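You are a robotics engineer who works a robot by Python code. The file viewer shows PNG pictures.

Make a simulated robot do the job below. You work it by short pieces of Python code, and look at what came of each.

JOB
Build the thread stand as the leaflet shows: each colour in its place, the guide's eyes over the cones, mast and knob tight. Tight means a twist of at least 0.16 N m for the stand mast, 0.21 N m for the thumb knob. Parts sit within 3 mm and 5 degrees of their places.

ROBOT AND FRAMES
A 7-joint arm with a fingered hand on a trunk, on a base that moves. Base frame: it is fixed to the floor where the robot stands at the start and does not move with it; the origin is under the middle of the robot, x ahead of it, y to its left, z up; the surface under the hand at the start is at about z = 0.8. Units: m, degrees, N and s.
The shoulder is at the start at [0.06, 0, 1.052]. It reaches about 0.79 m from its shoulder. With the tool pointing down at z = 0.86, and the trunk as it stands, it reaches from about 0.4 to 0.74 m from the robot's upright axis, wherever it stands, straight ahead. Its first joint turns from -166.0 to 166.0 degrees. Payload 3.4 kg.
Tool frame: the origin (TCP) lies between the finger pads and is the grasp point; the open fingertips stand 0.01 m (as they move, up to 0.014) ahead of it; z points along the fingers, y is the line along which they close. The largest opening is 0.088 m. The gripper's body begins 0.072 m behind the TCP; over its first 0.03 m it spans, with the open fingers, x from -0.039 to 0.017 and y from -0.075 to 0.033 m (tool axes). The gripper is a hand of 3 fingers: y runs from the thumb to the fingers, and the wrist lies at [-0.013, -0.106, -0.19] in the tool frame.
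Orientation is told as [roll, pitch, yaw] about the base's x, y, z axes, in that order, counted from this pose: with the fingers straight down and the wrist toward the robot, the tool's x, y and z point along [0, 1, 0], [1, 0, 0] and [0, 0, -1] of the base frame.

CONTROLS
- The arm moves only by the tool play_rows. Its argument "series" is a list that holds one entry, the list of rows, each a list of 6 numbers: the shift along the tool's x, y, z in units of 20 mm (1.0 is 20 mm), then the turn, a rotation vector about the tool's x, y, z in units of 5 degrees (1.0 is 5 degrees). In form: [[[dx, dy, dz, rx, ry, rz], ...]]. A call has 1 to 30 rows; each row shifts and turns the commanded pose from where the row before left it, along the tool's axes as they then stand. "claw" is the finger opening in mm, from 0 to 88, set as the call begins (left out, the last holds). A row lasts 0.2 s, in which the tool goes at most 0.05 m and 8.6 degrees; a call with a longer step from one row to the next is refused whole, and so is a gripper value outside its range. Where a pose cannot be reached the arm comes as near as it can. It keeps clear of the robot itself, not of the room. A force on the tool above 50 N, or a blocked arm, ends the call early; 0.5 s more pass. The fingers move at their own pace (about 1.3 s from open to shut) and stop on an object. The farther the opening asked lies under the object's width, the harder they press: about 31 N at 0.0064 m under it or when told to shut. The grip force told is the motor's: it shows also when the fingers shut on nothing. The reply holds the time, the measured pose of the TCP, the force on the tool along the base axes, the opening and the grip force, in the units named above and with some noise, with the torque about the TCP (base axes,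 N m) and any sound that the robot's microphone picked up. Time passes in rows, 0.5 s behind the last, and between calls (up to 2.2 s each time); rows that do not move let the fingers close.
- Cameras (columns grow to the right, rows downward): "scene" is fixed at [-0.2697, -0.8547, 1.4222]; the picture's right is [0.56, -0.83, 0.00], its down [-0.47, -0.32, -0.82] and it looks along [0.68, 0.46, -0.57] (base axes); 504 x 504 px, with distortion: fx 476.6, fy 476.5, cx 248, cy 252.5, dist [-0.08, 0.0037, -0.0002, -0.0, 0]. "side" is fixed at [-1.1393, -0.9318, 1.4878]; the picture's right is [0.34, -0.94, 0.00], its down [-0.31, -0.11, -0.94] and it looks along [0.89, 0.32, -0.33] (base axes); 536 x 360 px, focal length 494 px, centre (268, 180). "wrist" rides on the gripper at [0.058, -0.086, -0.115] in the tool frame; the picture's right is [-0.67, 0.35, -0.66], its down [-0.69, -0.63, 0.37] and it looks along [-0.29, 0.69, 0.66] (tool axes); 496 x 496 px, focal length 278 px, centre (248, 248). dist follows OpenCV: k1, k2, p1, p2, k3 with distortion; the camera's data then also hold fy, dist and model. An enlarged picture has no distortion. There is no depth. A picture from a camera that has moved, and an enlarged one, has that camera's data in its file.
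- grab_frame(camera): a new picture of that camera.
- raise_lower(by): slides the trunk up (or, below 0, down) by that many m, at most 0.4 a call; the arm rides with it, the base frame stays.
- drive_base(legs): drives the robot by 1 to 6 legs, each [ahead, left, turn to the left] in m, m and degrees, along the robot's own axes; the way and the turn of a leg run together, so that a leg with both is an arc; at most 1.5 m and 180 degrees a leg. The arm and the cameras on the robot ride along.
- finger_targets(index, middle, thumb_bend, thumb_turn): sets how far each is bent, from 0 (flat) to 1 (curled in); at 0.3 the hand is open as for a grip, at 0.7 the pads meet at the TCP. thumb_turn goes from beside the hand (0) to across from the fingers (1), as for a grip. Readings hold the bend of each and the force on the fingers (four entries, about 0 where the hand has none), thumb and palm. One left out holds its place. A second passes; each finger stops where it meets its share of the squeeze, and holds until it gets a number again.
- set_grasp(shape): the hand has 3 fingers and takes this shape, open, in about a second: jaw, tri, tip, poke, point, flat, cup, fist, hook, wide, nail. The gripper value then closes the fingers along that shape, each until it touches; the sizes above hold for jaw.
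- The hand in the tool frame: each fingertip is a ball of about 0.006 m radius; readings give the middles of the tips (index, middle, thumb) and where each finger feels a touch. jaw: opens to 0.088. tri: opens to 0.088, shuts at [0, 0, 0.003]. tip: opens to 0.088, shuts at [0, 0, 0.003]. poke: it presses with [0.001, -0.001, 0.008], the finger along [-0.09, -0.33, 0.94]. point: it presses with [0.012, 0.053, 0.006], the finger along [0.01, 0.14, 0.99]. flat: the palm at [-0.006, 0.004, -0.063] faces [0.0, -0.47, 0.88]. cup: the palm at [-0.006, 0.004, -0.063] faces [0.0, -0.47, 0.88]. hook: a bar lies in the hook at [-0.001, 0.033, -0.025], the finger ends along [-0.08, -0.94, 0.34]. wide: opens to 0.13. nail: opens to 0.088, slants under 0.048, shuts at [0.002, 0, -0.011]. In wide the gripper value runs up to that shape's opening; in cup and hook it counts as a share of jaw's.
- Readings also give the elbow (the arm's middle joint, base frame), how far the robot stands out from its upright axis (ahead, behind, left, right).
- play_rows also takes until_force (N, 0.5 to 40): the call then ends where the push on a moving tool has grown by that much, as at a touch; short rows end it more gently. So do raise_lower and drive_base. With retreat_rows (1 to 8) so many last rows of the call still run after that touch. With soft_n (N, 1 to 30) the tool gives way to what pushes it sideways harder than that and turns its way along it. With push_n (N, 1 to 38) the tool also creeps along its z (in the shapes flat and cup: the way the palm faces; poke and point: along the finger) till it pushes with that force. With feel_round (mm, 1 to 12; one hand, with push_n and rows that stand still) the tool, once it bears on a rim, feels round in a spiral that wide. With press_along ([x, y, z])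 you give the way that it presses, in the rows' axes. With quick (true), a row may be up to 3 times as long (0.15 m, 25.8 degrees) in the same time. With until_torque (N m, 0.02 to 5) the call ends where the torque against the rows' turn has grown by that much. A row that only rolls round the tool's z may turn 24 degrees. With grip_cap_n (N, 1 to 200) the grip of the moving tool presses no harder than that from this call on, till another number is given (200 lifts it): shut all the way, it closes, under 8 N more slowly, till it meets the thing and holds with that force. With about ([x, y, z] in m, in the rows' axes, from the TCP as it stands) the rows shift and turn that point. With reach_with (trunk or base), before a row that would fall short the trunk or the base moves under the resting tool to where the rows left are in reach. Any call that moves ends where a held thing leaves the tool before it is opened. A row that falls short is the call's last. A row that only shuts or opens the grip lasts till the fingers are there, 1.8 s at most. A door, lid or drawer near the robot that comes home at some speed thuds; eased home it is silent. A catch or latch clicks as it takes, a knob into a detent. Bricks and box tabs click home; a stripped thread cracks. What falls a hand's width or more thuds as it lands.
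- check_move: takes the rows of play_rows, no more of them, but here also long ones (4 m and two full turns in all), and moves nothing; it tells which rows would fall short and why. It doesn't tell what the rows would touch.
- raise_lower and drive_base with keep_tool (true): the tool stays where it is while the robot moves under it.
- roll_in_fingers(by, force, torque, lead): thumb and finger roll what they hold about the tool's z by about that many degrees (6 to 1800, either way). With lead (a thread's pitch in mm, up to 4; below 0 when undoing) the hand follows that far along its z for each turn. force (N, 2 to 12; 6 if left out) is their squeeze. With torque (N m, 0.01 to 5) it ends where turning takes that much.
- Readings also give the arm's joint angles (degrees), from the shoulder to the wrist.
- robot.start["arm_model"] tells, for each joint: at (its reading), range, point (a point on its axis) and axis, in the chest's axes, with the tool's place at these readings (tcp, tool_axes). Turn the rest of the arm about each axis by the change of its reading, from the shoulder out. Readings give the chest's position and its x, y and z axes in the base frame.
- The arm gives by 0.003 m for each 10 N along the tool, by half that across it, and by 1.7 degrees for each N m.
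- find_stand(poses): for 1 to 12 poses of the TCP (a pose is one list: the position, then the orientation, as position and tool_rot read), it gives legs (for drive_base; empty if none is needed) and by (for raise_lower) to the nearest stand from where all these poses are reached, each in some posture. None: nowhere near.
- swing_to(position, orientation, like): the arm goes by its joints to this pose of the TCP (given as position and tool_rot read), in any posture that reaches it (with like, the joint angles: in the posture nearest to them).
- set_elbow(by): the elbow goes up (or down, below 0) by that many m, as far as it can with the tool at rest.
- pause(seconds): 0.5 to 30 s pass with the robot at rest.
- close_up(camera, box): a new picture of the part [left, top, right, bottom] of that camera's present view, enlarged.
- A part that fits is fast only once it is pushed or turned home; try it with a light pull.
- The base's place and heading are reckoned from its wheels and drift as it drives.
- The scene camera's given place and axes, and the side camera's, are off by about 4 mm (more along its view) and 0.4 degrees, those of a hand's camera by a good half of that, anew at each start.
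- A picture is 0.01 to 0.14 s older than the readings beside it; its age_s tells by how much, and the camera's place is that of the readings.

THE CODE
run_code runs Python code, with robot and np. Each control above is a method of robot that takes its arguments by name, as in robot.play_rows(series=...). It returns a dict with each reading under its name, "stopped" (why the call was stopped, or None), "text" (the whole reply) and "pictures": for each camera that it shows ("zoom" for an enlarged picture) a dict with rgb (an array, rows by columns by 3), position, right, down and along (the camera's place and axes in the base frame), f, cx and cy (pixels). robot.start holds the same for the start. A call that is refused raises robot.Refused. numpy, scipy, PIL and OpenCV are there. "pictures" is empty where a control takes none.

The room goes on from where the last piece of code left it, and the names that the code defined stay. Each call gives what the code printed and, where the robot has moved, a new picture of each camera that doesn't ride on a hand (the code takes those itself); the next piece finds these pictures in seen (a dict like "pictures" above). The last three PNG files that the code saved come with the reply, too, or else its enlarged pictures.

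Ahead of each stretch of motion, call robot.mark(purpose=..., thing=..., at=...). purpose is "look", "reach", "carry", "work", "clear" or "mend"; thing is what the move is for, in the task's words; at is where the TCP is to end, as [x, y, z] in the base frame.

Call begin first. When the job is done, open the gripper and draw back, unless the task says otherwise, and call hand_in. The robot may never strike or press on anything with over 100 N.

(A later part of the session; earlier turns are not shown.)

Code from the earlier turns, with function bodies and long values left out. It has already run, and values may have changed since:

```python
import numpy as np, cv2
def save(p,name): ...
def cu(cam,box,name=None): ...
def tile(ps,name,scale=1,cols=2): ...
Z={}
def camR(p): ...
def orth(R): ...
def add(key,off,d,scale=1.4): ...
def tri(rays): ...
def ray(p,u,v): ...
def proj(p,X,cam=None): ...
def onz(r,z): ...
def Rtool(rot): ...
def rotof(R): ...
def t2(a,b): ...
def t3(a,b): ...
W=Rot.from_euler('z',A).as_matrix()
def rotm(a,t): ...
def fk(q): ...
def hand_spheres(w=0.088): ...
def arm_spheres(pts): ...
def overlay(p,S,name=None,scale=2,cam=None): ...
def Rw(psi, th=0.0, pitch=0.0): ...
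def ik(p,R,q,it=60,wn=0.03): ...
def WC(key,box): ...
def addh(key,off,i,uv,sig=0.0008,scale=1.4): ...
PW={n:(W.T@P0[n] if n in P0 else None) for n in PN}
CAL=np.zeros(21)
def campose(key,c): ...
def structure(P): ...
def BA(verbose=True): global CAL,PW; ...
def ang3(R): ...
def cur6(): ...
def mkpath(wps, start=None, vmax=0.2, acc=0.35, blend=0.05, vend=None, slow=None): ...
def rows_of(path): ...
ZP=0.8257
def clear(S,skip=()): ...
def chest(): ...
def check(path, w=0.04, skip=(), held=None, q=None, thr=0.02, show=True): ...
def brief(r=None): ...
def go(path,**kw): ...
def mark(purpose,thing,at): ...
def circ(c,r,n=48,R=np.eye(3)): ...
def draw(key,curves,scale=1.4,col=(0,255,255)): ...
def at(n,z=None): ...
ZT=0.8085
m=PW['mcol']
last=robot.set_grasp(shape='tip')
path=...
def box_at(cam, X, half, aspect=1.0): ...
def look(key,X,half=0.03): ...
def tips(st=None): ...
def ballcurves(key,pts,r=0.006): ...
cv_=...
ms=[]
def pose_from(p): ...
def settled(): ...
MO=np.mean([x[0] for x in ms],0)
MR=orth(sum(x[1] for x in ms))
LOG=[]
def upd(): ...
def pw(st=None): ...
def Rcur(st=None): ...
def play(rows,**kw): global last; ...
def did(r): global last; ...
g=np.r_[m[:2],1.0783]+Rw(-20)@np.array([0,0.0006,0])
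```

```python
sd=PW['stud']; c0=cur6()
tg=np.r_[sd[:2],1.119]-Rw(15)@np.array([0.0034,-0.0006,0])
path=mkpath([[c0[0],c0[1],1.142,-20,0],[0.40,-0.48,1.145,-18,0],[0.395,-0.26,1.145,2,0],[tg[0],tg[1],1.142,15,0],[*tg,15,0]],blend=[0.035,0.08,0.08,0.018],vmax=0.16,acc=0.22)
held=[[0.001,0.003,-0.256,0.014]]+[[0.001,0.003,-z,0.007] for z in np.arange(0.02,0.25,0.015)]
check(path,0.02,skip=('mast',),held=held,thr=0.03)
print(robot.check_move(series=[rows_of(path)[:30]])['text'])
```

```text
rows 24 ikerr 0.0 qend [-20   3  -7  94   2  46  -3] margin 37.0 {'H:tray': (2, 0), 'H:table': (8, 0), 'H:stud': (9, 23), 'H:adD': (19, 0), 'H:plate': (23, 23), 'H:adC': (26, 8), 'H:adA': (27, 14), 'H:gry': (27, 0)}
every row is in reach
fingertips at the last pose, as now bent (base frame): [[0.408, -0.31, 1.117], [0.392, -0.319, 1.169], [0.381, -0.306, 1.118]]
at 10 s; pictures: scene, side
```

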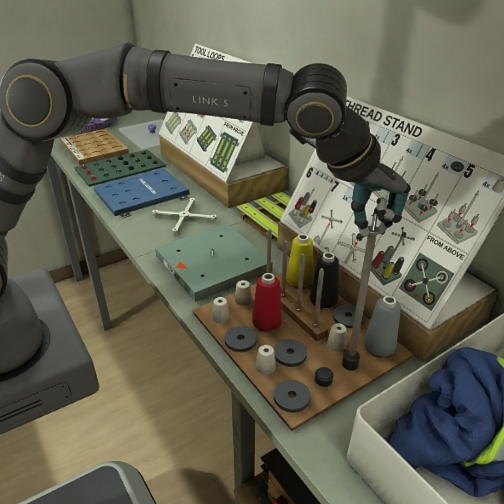

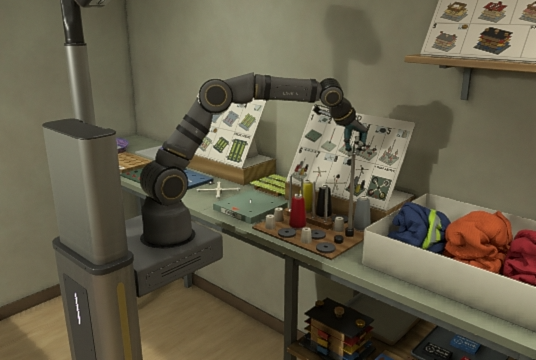

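```python
mark('carry','stand mast',tg)
go(mkpath([[c0[0],c0[1],c0[2]+0.025,*c0[3:]]],vmax=0.06,acc=0.2))
for k in('s_m3','w_m3'): look(k,pw(),0.03)
look('s_m3b',at('mfoot',0.84),0.035); look('w_m3b',at('mfoot',0.84),0.04)
cv_=[circ(at('mfoot',ZT+0.025),0.014)]
tile([draw(k,cv_+ballcurves(k,tips())) for k in('s_m3','w_m3','s_m3b','w_m3b')],'a.png')
```

```text
t 11.2 stop None pose [ 0.5291 -0.525   1.103 ] [-19.9  -0.3   0.2] F [-0.3  0.2 -1. ] T [ 0.    0.02 -0.02] w 0.0131 gf 16.3 q [11.3, 30.2, -33.2, 64.4, 30.9, 55.5, -25.8] chestz 1.0517
    finger forces: [13.4, 0.0, 0.0, 0.0, 13.6, 0.0]
    fingertips: [[0.0036, 0.0119, 0.0037], [-0.0064, -0.0018, -0.0492], [0.0048, -0.0133, 0.0023]]
    touch: [[0.0037, 0.0092, 0.0041], -, [0.0053, -0.0108, 0.0011]]
    joints allow a turn about the tool's z of: [70.0, -40.0]
at 11 s; pictures: scene, side, a.png
```

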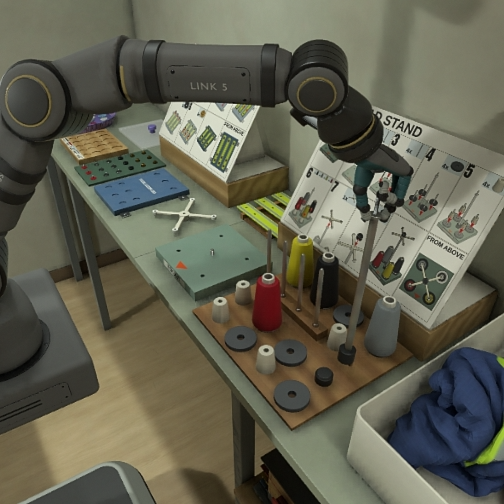

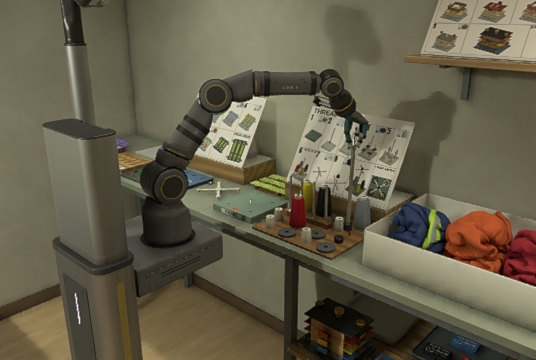

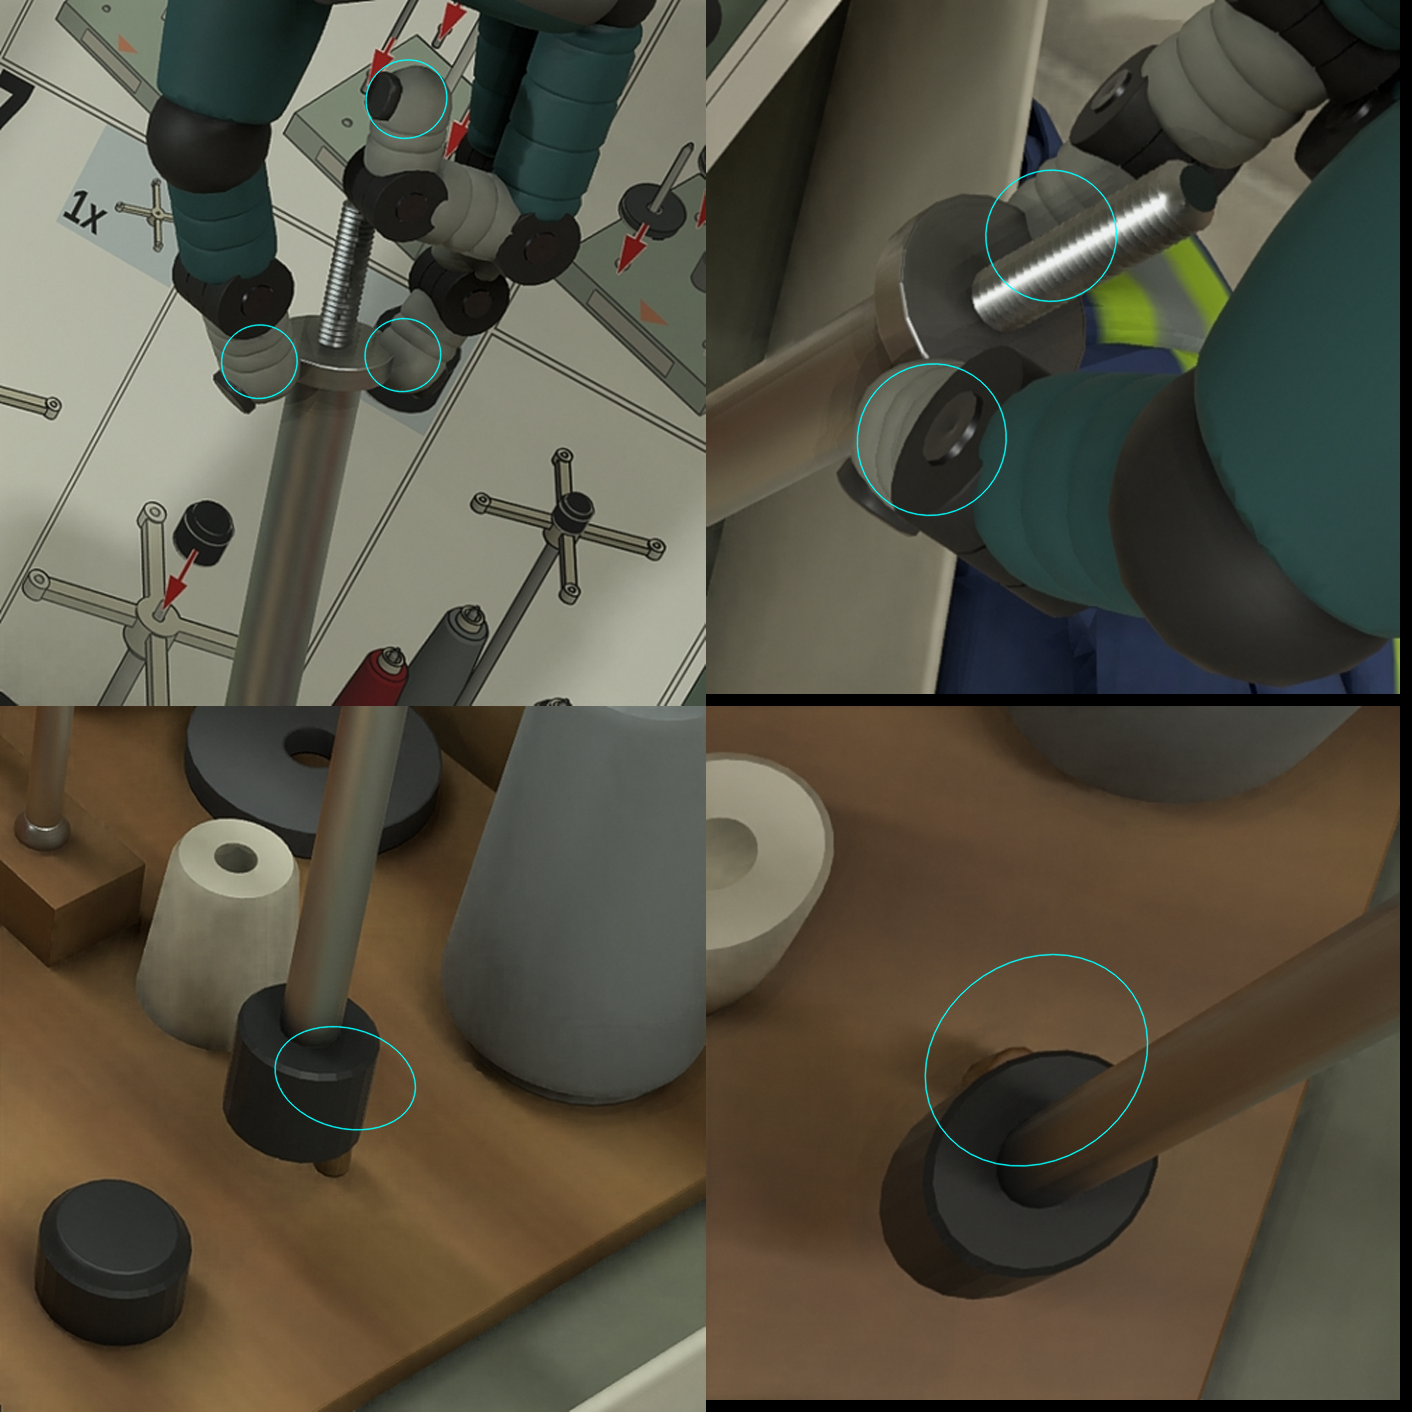

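```python
def rayW(key,uv,off=(0,0),scale=1.4):
    p=Z[key]; o,R=campose(key,CAL); return o,R@np.array([((uv[0]-off[0])/scale-p['cx'])/p['f'],((uv[1]-off[1])/scale-p['cy'])/p['f'],1])
def triW(*rs):
    x,e=tri(rs); return x,np.round(np.array(e)*1000,2)
top,e1=triW(rayW('s_m3',(336,343)),rayW('w_m3',(991,302),(706,0)))
ft,e2=triW(rayW('s_m3b',(310,1028),(0,706)),rayW('w_m3b',(1042,1163),(706,706)))
print(top,e1,ft,e2,np.linalg.norm(top-ft))
R=Rcur(); print('tool',R.T@(top-pw()),R.T@(ft-pw())); axm=R.T@(ft-top); axm/=np.linalg.norm(axm); print(axm,np.degrees(axm))
```

```text
[ 0.5319 -0.5193  1.1012] [0.33 0.33] [ 0.5146 -0.5248  0.8568] [0.8 0.8] 0.24509471138723837
tool [0.0063 0.0007 0.0017] [-0.0034 -0.013   0.2462]
[-0.0398 -0.0555  0.9977] [-2.283  -3.1807 57.1619]
at 11 s; pictures: none, as the robot has not moved
```

```python
did(robot.pause(seconds=1.0))
for k in('s_m4','w_m4'): look(k,pw(),0.03)
look('s_m4b',at('mfoot',0.84),0.035); look('w_m4b',at('mfoot',0.84),0.04)
tile([draw(k,cv_+ballcurves(k,tips())) for k in('s_m4','w_m4','s_m4b','w_m4b')],'a.png')
```

```text
t 12.2 stop None pose [ 0.5293 -0.525   1.1033] [-19.9  -0.3   0.2] F [ 0.7 -0.1 -0.3] T [-0.02 -0.03 -0.01] w 0.014 gf 15.5 q [11.3, 30.2, -33.2, 64.3, 30.9, 55.5, -25.8] chestz 1.0517
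    mean force: [-0.09, 0.03, -1.23]
    finger forces: [13.9, 0.1, 0.1, 0.1, 13.7, 0.1]
    fingertips: [[0.0057, 0.0127, 0.0042], [-0.0064, -0.0018, -0.0492], [0.0027, -0.0139, 0.0017]]
    touch: [[0.0057, 0.0086, 0.0046], -, [0.0032, -0.0103, 0.0024]]
at 12 s; pictures: scene, side, a.png
```

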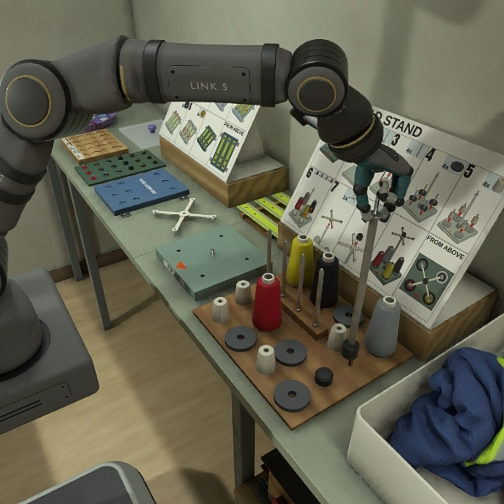

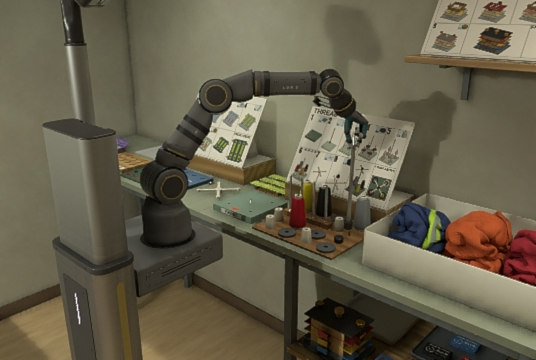

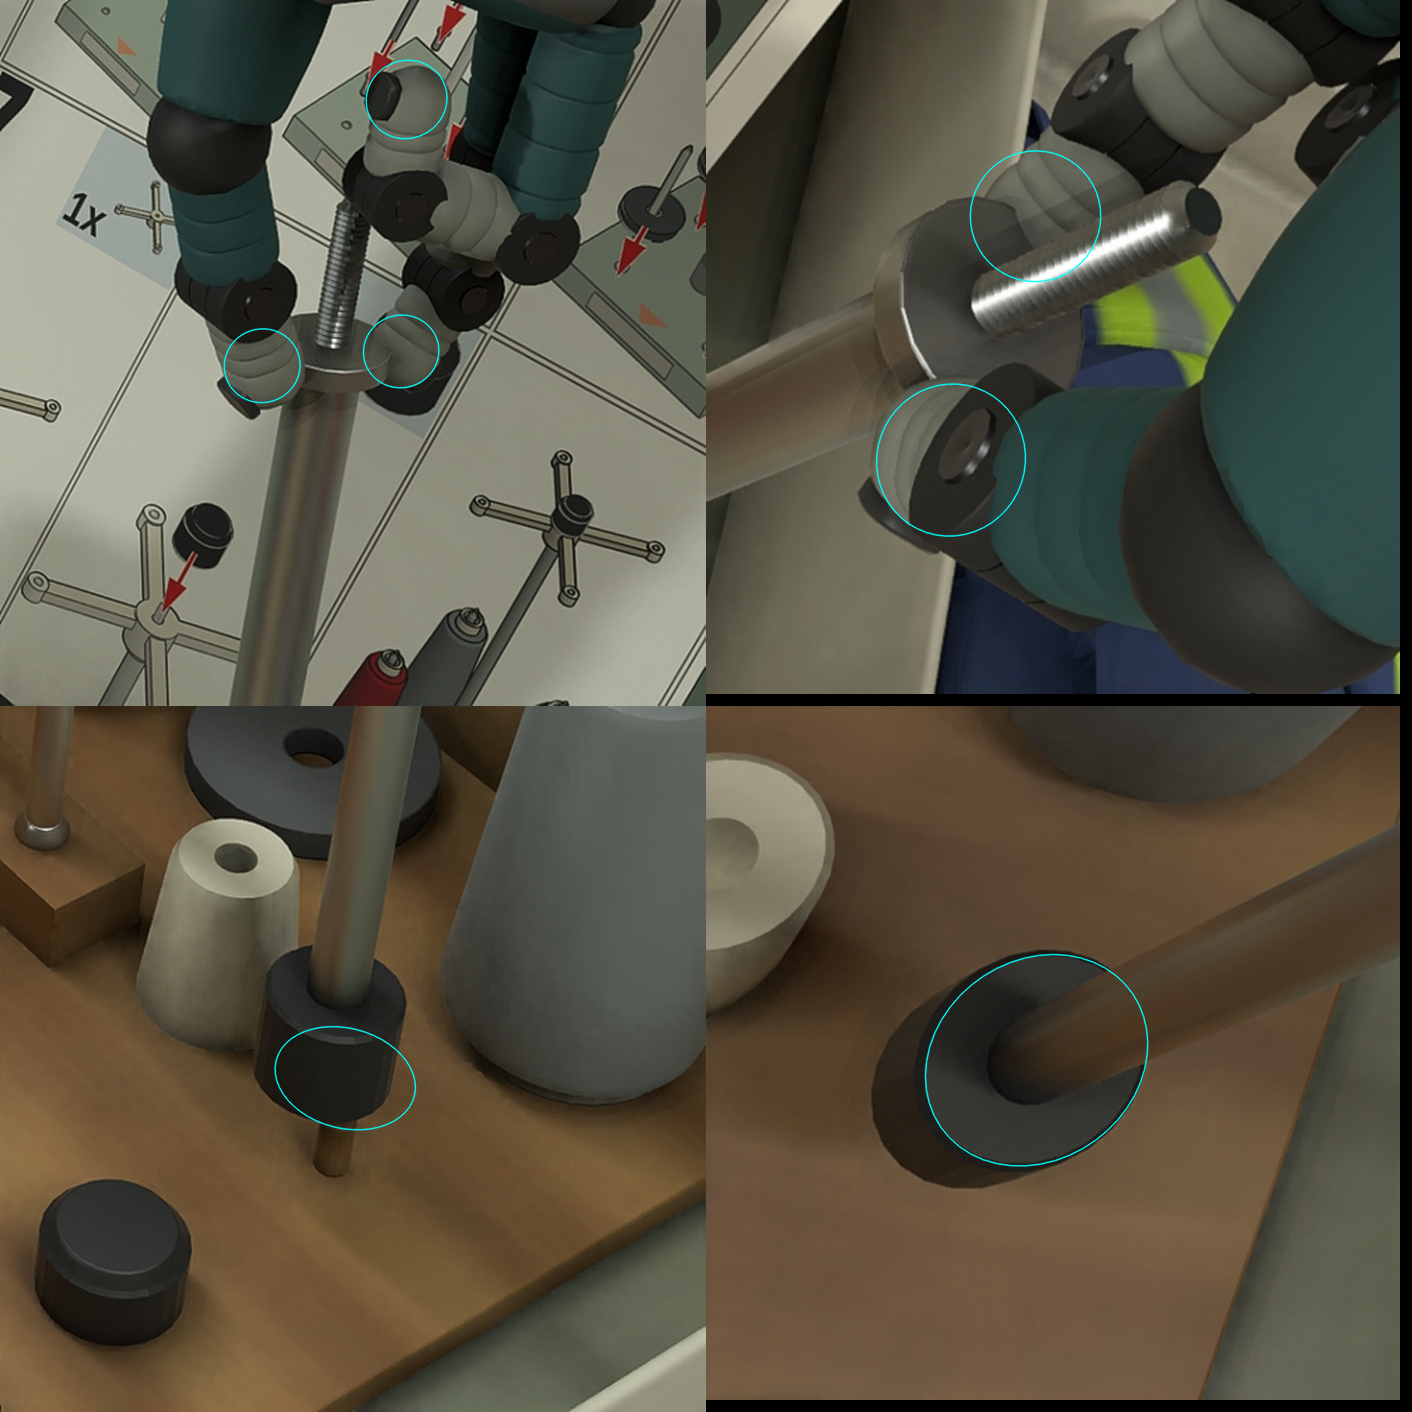

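```python
c0=cur6()
tg=np.r_[sd[:2],1.117]-Rw(15)@np.array([0.006,0.0,0])
path=mkpath([[c0[0]-0.005,c0[1],1.146,-20,0],[0.395,-0.48,1.148,-18,0],[0.39,-0.26,1.148,2,0],[tg[0],tg[1],1.142,15,0],[*tg,15,0]],blend=[0.035,0.09,0.09,0.02],vmax=0.14,acc=0.14)
check(path,0.02,skip=('mast',),held=held,thr=0.035)
go(path)
look('s_m5',at('stud',0.85),0.03); look('w_m5',at('stud',0.85),0.035); look('d_m5',at('stud',0.85),0.03); look('w_m5b',pw(),0.03)
cv_=[circ(at('stud'),0.003),circ(at('stud',ZP),0.004),circ(at('stud',0.8472),0.014)]
tile([draw(k,cv_+ballcurves(k,tips())) for k in('s_m5','w_m5','d_m5','w_m5b')],'a.png')
```

```text
rows 28 ikerr 0.0 qend [-21   3  -8  94   3  46  -4] margin 37.0 {'H:stud': (7, 27), 'H:plate': (21, 27), 'H:adD': (22, 0), 'H:tray': (27, 0), 'H:adA': (29, 16), 'H:adC': (29, 9), 'H:gry': (30, 0), 'H:table': (33, 0)}
t 18.5 stop stopped in row 28: the held thing left the tool; the commanded pose is now the measured one pose [ 0.487  -0.1376  1.1212] [14.7  0.1  0. ] F [-0.1 -0.1 -0.5] T [-0.03 -0.03  0.  ] w 0.0 gf 1.4 q [-14.1, 3.0, -1.7, 93.2, 2.3, 46.8, -3.3] chestz 1.0517
    finger forces: [0.0, 0.1, 0.1, 0.1, 0.1, 0.0]
    fingertips: [[0.0018, 0.0062, 0.0041], [-0.0076, -0.0029, -0.0399], [0.0002, -0.007, 0.0032]]
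    joints allow a turn about the tool's z of: [110.0, -100.0]
    stopped in row 28: the held thing left the tool; the commanded pose is now the measured one
at 19 s; pictures: scene, side, a.png
```

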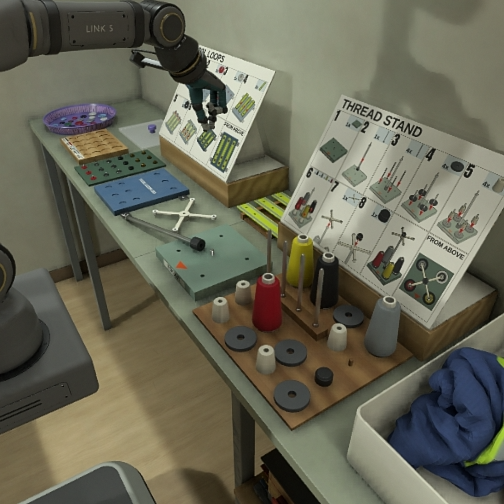

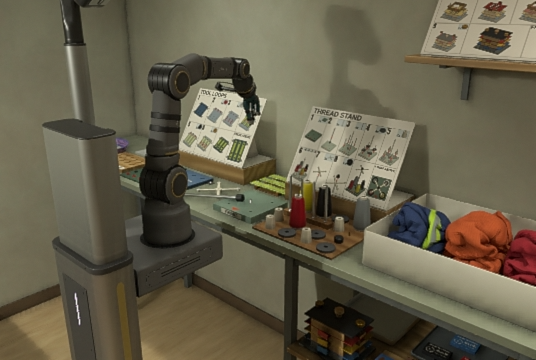

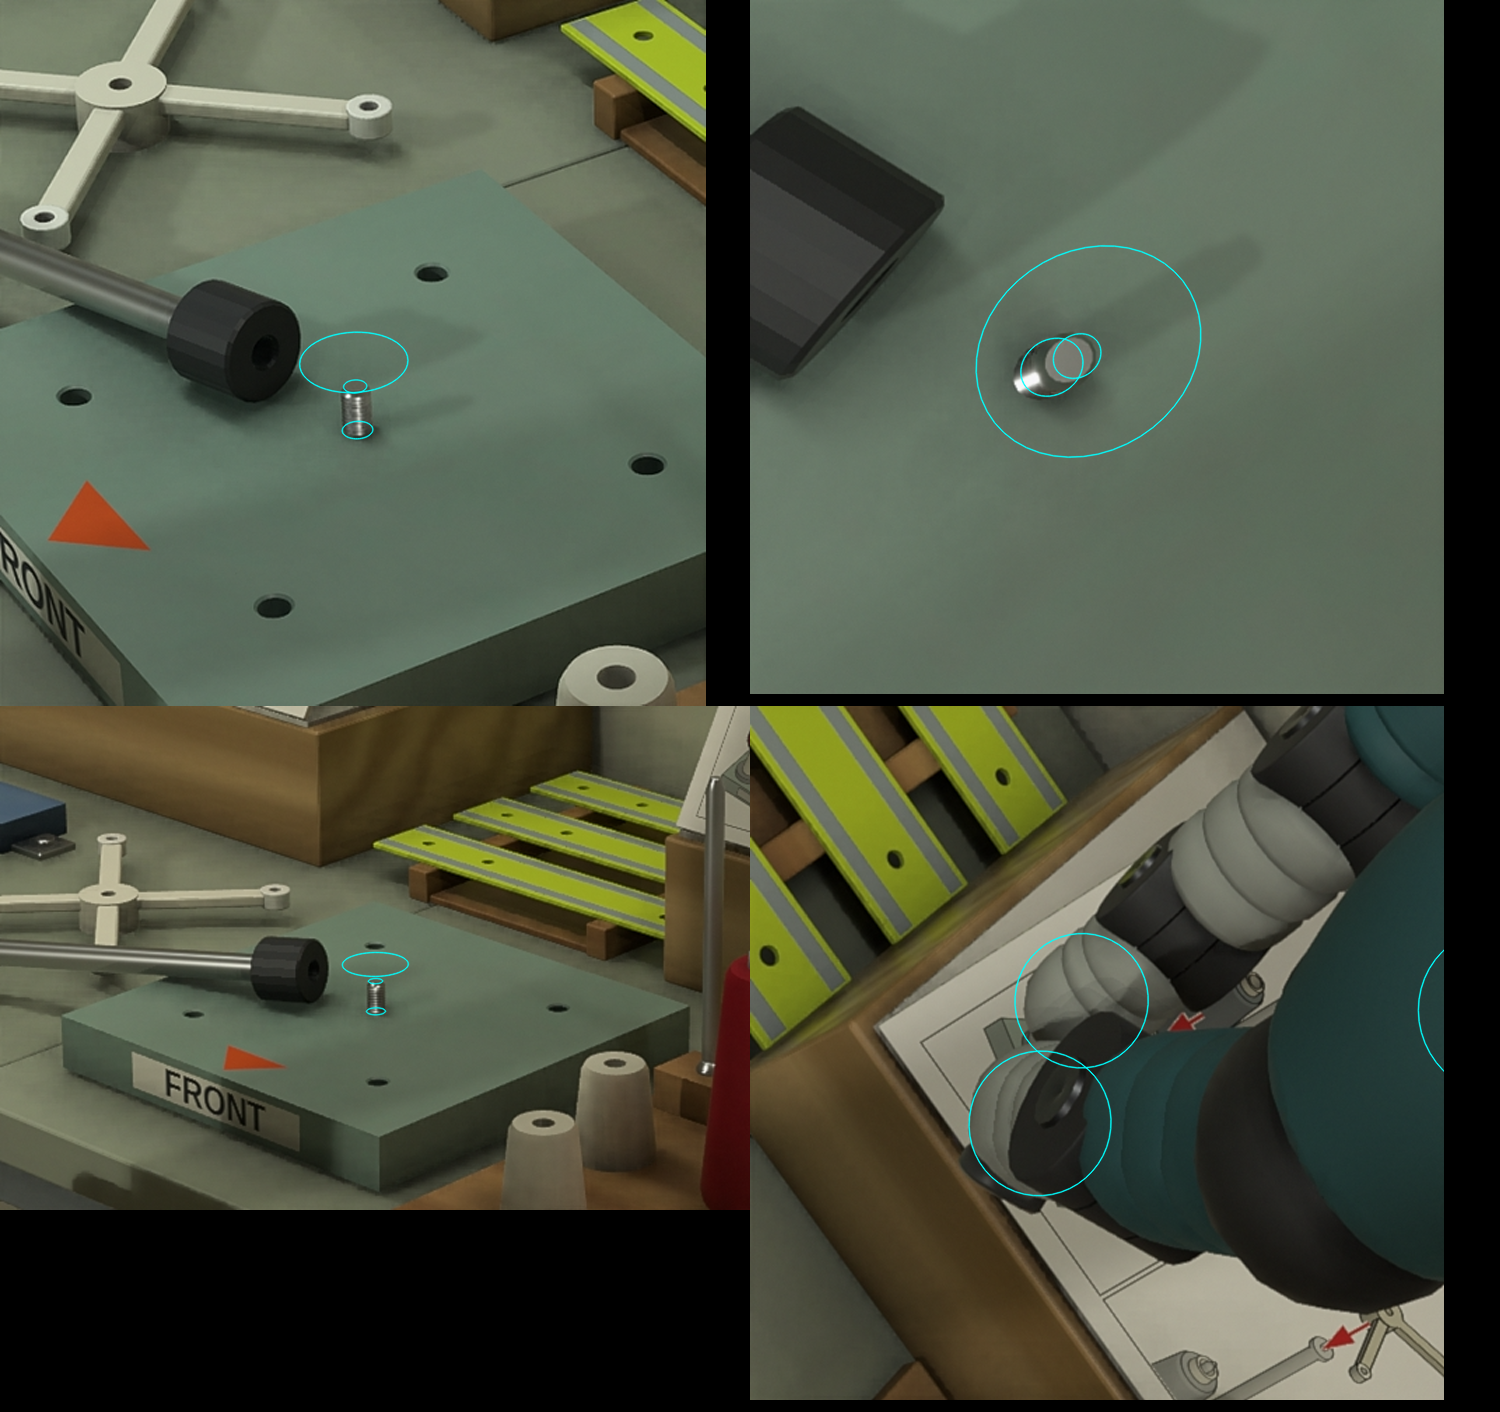

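```python
did(robot.pause(seconds=1.5))
Z['s_f1']=cu('scene',[100,165,240,305]); Z['d_f1']=cu('side',[150,160,290,254]); 
r=robot.grab_frame(camera='wrist'); Z['w_f0']=r['pictures']['wrist']; Z['w_f0']['st']=dict(last)
tile([Z['s_f1'],Z['d_f1'],Z['w_f0']],'a.png',1.4)
```

```text
t 20.0 stop None pose [ 0.487  -0.1376  1.1214] [14.7  0.1  0. ] F [-0.1 -0.   0.4] T [0.06 0.02 0.01] w 0.0 gf 15.6 q [-14.1, 3.0, -1.7, 93.2, 2.3, 46.8, -3.3] chestz 1.0517
    mean force: [0.08, -0.06, -0.13]
    finger forces: [0.0, 0.0, 0.0, 0.0, 0.0, 0.1]
    fingertips: [[0.0019, -0.0003, 0.0017], [-0.007, -0.0029, -0.0487], [-0.0041, -0.003, 0.0003]]
at 20 s; pictures: scene, side, a.png
```

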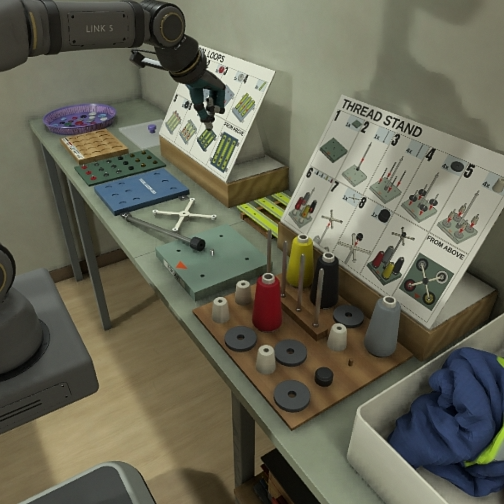

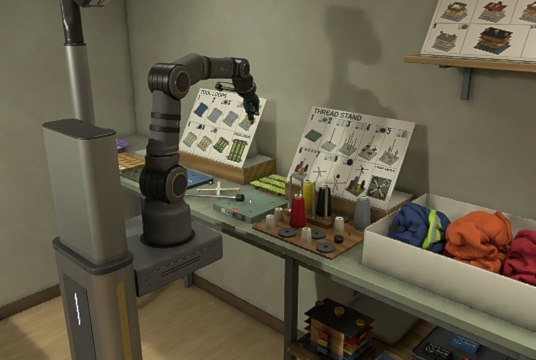

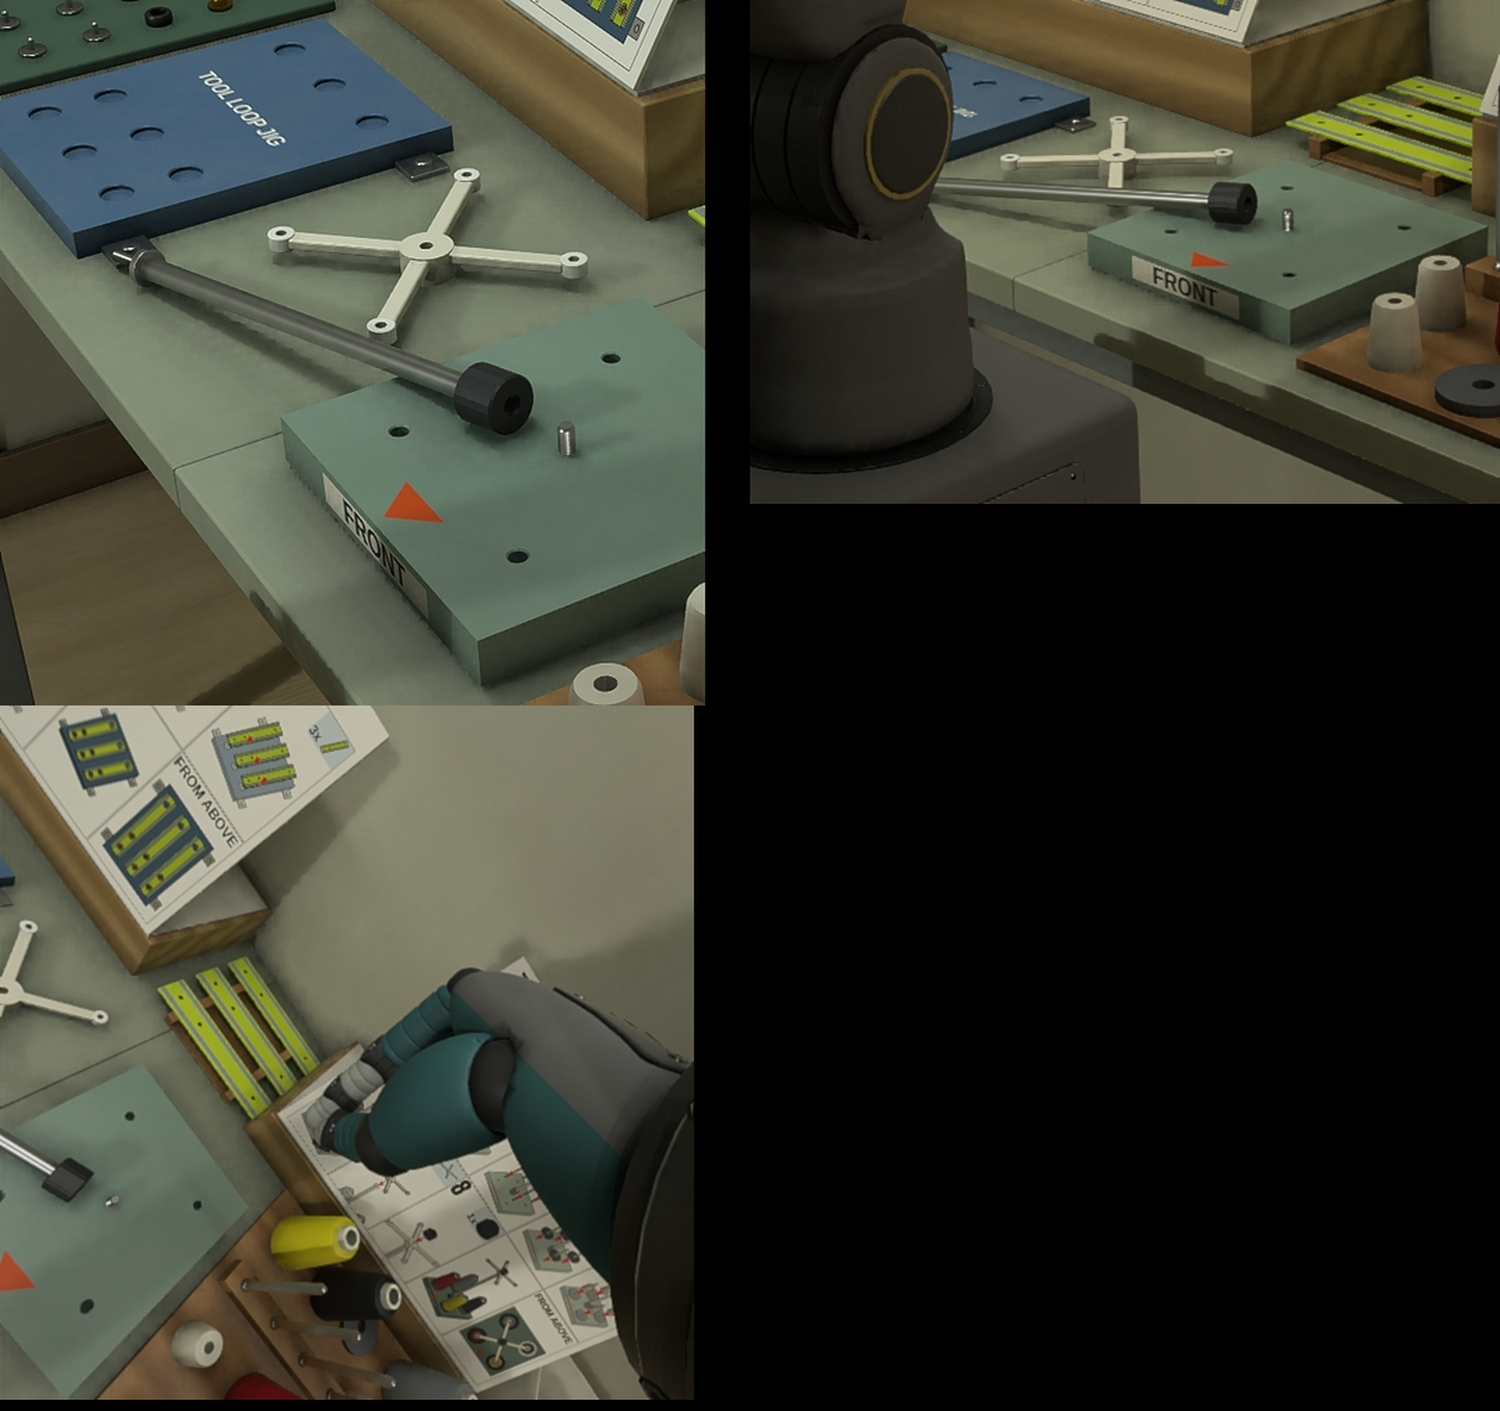

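```python
look('s_f2',[0.475,-0.095,0.84],0.03); look('s_f3',[0.42,0.15,0.815],0.03); look('w_f2',[0.48,-0.11,0.835],0.07); look('d_f2',[0.46,-0.03,0.83],0.05)
cv_=[circ(at(n),0.004) for n in('FL','FR','BL','BR')]+[circ(at(n),0.003) for n in('stud','hub','e1','e2','e3','e4')]
tile([draw(k,cv_) for k in('s_f2','s_f3','w_f2','d_f2')],'a.png')
cp,cR=chest(); print(cp)
for th in(90,70):
  q=np.array(last['joint angles'])
  for psi,t in[(15,20),(25,40),(35,60)]+[(p,th) for p in range(60,-111,-15)]:
    q,e=ik(cR.T@(np.array([0.484,-0.132,1.01])-cp),cR.T@Rw(psi,t),q,it=30,wn=0.01)
    H=hand_spheres(0.02); R=Rw(psi,t); S=np.r_[np.c_[H[:,:3]@R.T+[0.484,-0.132,1.01],H[:,3]],arm_spheres(fk(q)[2]@cR.T+cp)]
    d=clear(S,('mast',)); n=min(d,key=d.get)
    print(t,psi,np.round(q).astype(int),round(e,4),n,round(d[n]*1000))
```

```text
[-0.0248 -0.2536  1.0517]
20 15 [ -7  10  -4 109  45  34 -37] 0.0 pin1 143
40 25 [  2  22  -4 100  64  58 -53] 0.0 pin1 113
60 35 [ 11  38   3  85  67  79 -51] 0.0 pin1 67
90 60 [ 18  80  37  35  45 109 -19] 0.0 pin2 14
90 45 [ 33  68  42  66  46  87 -28] 0.0 pin2 -7
90 30 [ 43  60  44  86  56  72 -39] 0.0 pin1 9
90 15 [ 51  53  46 104  72  59 -52] 0.0 red 29
90 0 [ 58  48  52 119  94  50 -71] 0.0 red 60
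90 -15 [ 60  44  55 131 123  51 -94] 0.0 pin1 84
90 -30 [  53   38   55  139  153   61 -109] 0.0 pin1 97
90 -45 [  62   71   74  143  164   72 -154] 0.0324 pin1 106
90 -60 [  53   94   79  140  164   94 -172] 0.0307 pin1 113
90 -75 [  39   97   81  132  164  115 -172] 0.0408 pin1 122
90 -90 [  26  100   85  122  164  115 -172] 0.099 adA 123
90 -105 [  14  102   90  109  164  115 -172] 0.169 adA 115
20 15 [ -7  10  -4 109  45  34 -37] 0.0 pin1 143
40 25 [  2  22  -4 100  64  58 -53] 0.0 pin1 113
60 35 [ 11  38   3  85  67  79 -51] 0.0 pin1 67
70 60 [ 16  68  27  43  43 103 -34] 0.0 pin1 54
70 45 [ 27  55  30  70  47  84 -39] 0.0 pin1 45
70 30 [ 34  44  31  89  59  70 -45] 0.0 pin1 50
70 15 [ 38  34  31 106  75  58 -54] 0.0 pin1 64
70 0 [ 39  24  32 120  96  50 -65] 0.0 pin1 88
70 -15 [ 34  15  30 132 123  45 -78] 0.0 pin1 95
70 -30 [ 15   8  19 140 156  43 -92] 0.0 pin1 105
70 -45 [  -5    5    9  146  164   45 -109] 0.121 pin1 110
70 -60 [ -14    4   14  147  164   65 -121] 0.2861 pin1 118
70 -75 [  -2    2   39  147  164   92 -113] 0.4599 pin1 127
70 -90 [  29  104  100  130  164  115 -172] 0.199 red 127
70 -105 [  15  104  106  117  164  115 -172] 0.2373 adA 117
at 20 s; pictures: a.png
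```

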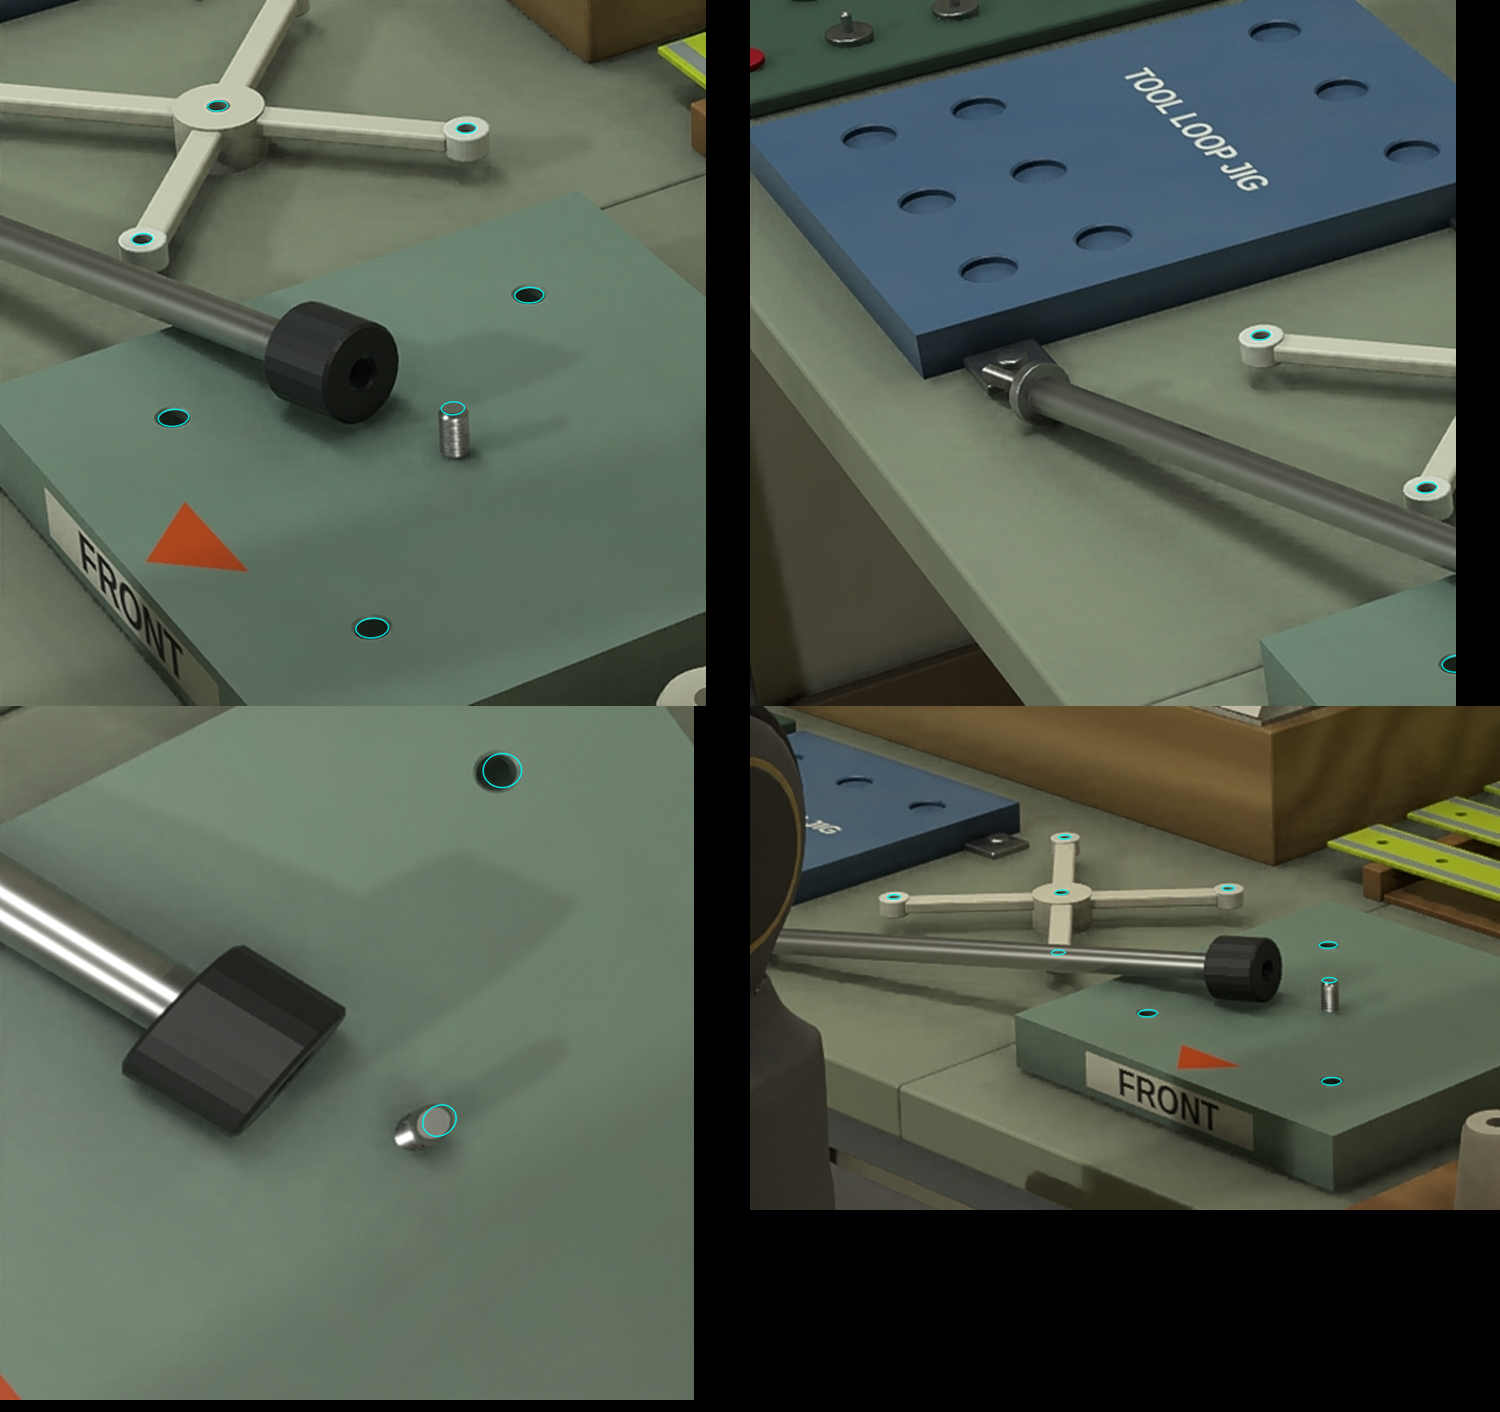

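```python
fb,e=triW(rayW('s_f2',(362,373)),rayW('d_f2',(1268,971),(750,706)),rayW('w_f2',(292,1073),(0,706))); print(fb,e)
def plane(r1,r2):
    n=np.cross(r1[1],r2[1]); return r1[0],n/np.linalg.norm(n)
pl=[plane(rayW('s_f2',(268,336)),rayW('s_f3',(1065,403),(750,0))),plane(rayW('d_f2',(780,942),(750,706)),rayW('d_f2',(1205,965),(750,706))),plane(rayW('w_f2',(0,884),(0,706)),rayW('w_f2',(165,1003),(0,706)))]
cr=rayW('s_f3',(1040,394),(750,0))
for z in(0.810,0.812,0.814):
    x=onz(cr,z); print(z,x,np.linalg.norm(x-fb),[round((x-o)@n*1000,1) for o,n in pl])
print([round((fb-o)@n*1000,1) for o,n in pl])
```

```text
[ 0.4704 -0.1075  0.8416] [0.5  0.85 1.  ]
0.81 [0.3967 0.1471 0.81  ] 0.2669152952415599 [np.float64(-0.1), np.float64(-0.1), np.float64(15.7)]
0.812 [0.3957 0.1437 0.812 ] 0.26375067401891256 [np.float64(-0.1), np.float64(-0.9), np.float64(17.0)]
0.814 [0.3947 0.1403 0.814 ] 0.26061078668660326 [np.float64(-0.1), np.float64(-1.8), np.float64(18.4)]
[np.float64(-1.0), np.float64(0.9), np.float64(-3.5)]
at 20 s; pictures: none, as the robot has not moved
```

```python
def cyl(key,a,b,r):
    o,_=campose(key,CAL); d=(b-a)/np.linalg.norm(b-a); out=[]
    for s in(1,-1):
        pts=[]
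        for x in(a,b):
            n=np.cross(d,x-o); n/=np.linalg.norm(n); pts.append(x+s*r*n)
        out.append(np.array([pts[0]+(pts[1]-pts[0])*t for t in np.linspace(0,1,8)]))
    return out
def frame(d):
    a=np.cross(d,[0.1,0.9,0.2] if abs(d[2])>0.7 else [0,0,1]); a/=np.linalg.norm(a); return np.c_[a,np.cross(d,a),d]
def mastcurves(key,fb,d):
    F=frame(d)
    return cyl(key,fb+0.024*d,fb+0.265*d,0.006)+cyl(key,fb,fb+0.024*d,0.015)+[circ(fb,0.014,R=F),circ(fb,0.0045,R=F),circ(fb+0.024*d,0.014,R=F),circ(fb+0.265*d,0.01,R=F),circ(fb+0.269*d,0.01,R=F),circ(fb+0.2945*d,0.002,R=F)]
mc=onz(cr,0.8112); md=(mc-fb)/np.linalg.norm(mc-fb); print(md)
look('w_f3',[0.47,-0.08,0.835],0.1)
tile([draw(k,mastcurves(k,fb,md)) for k in('s_f2','s_f3','w_f3','d_f2')],'a.png')
```

```text
[-0.2803  0.953  -0.1145]
at 20 s; pictures: a.png
```

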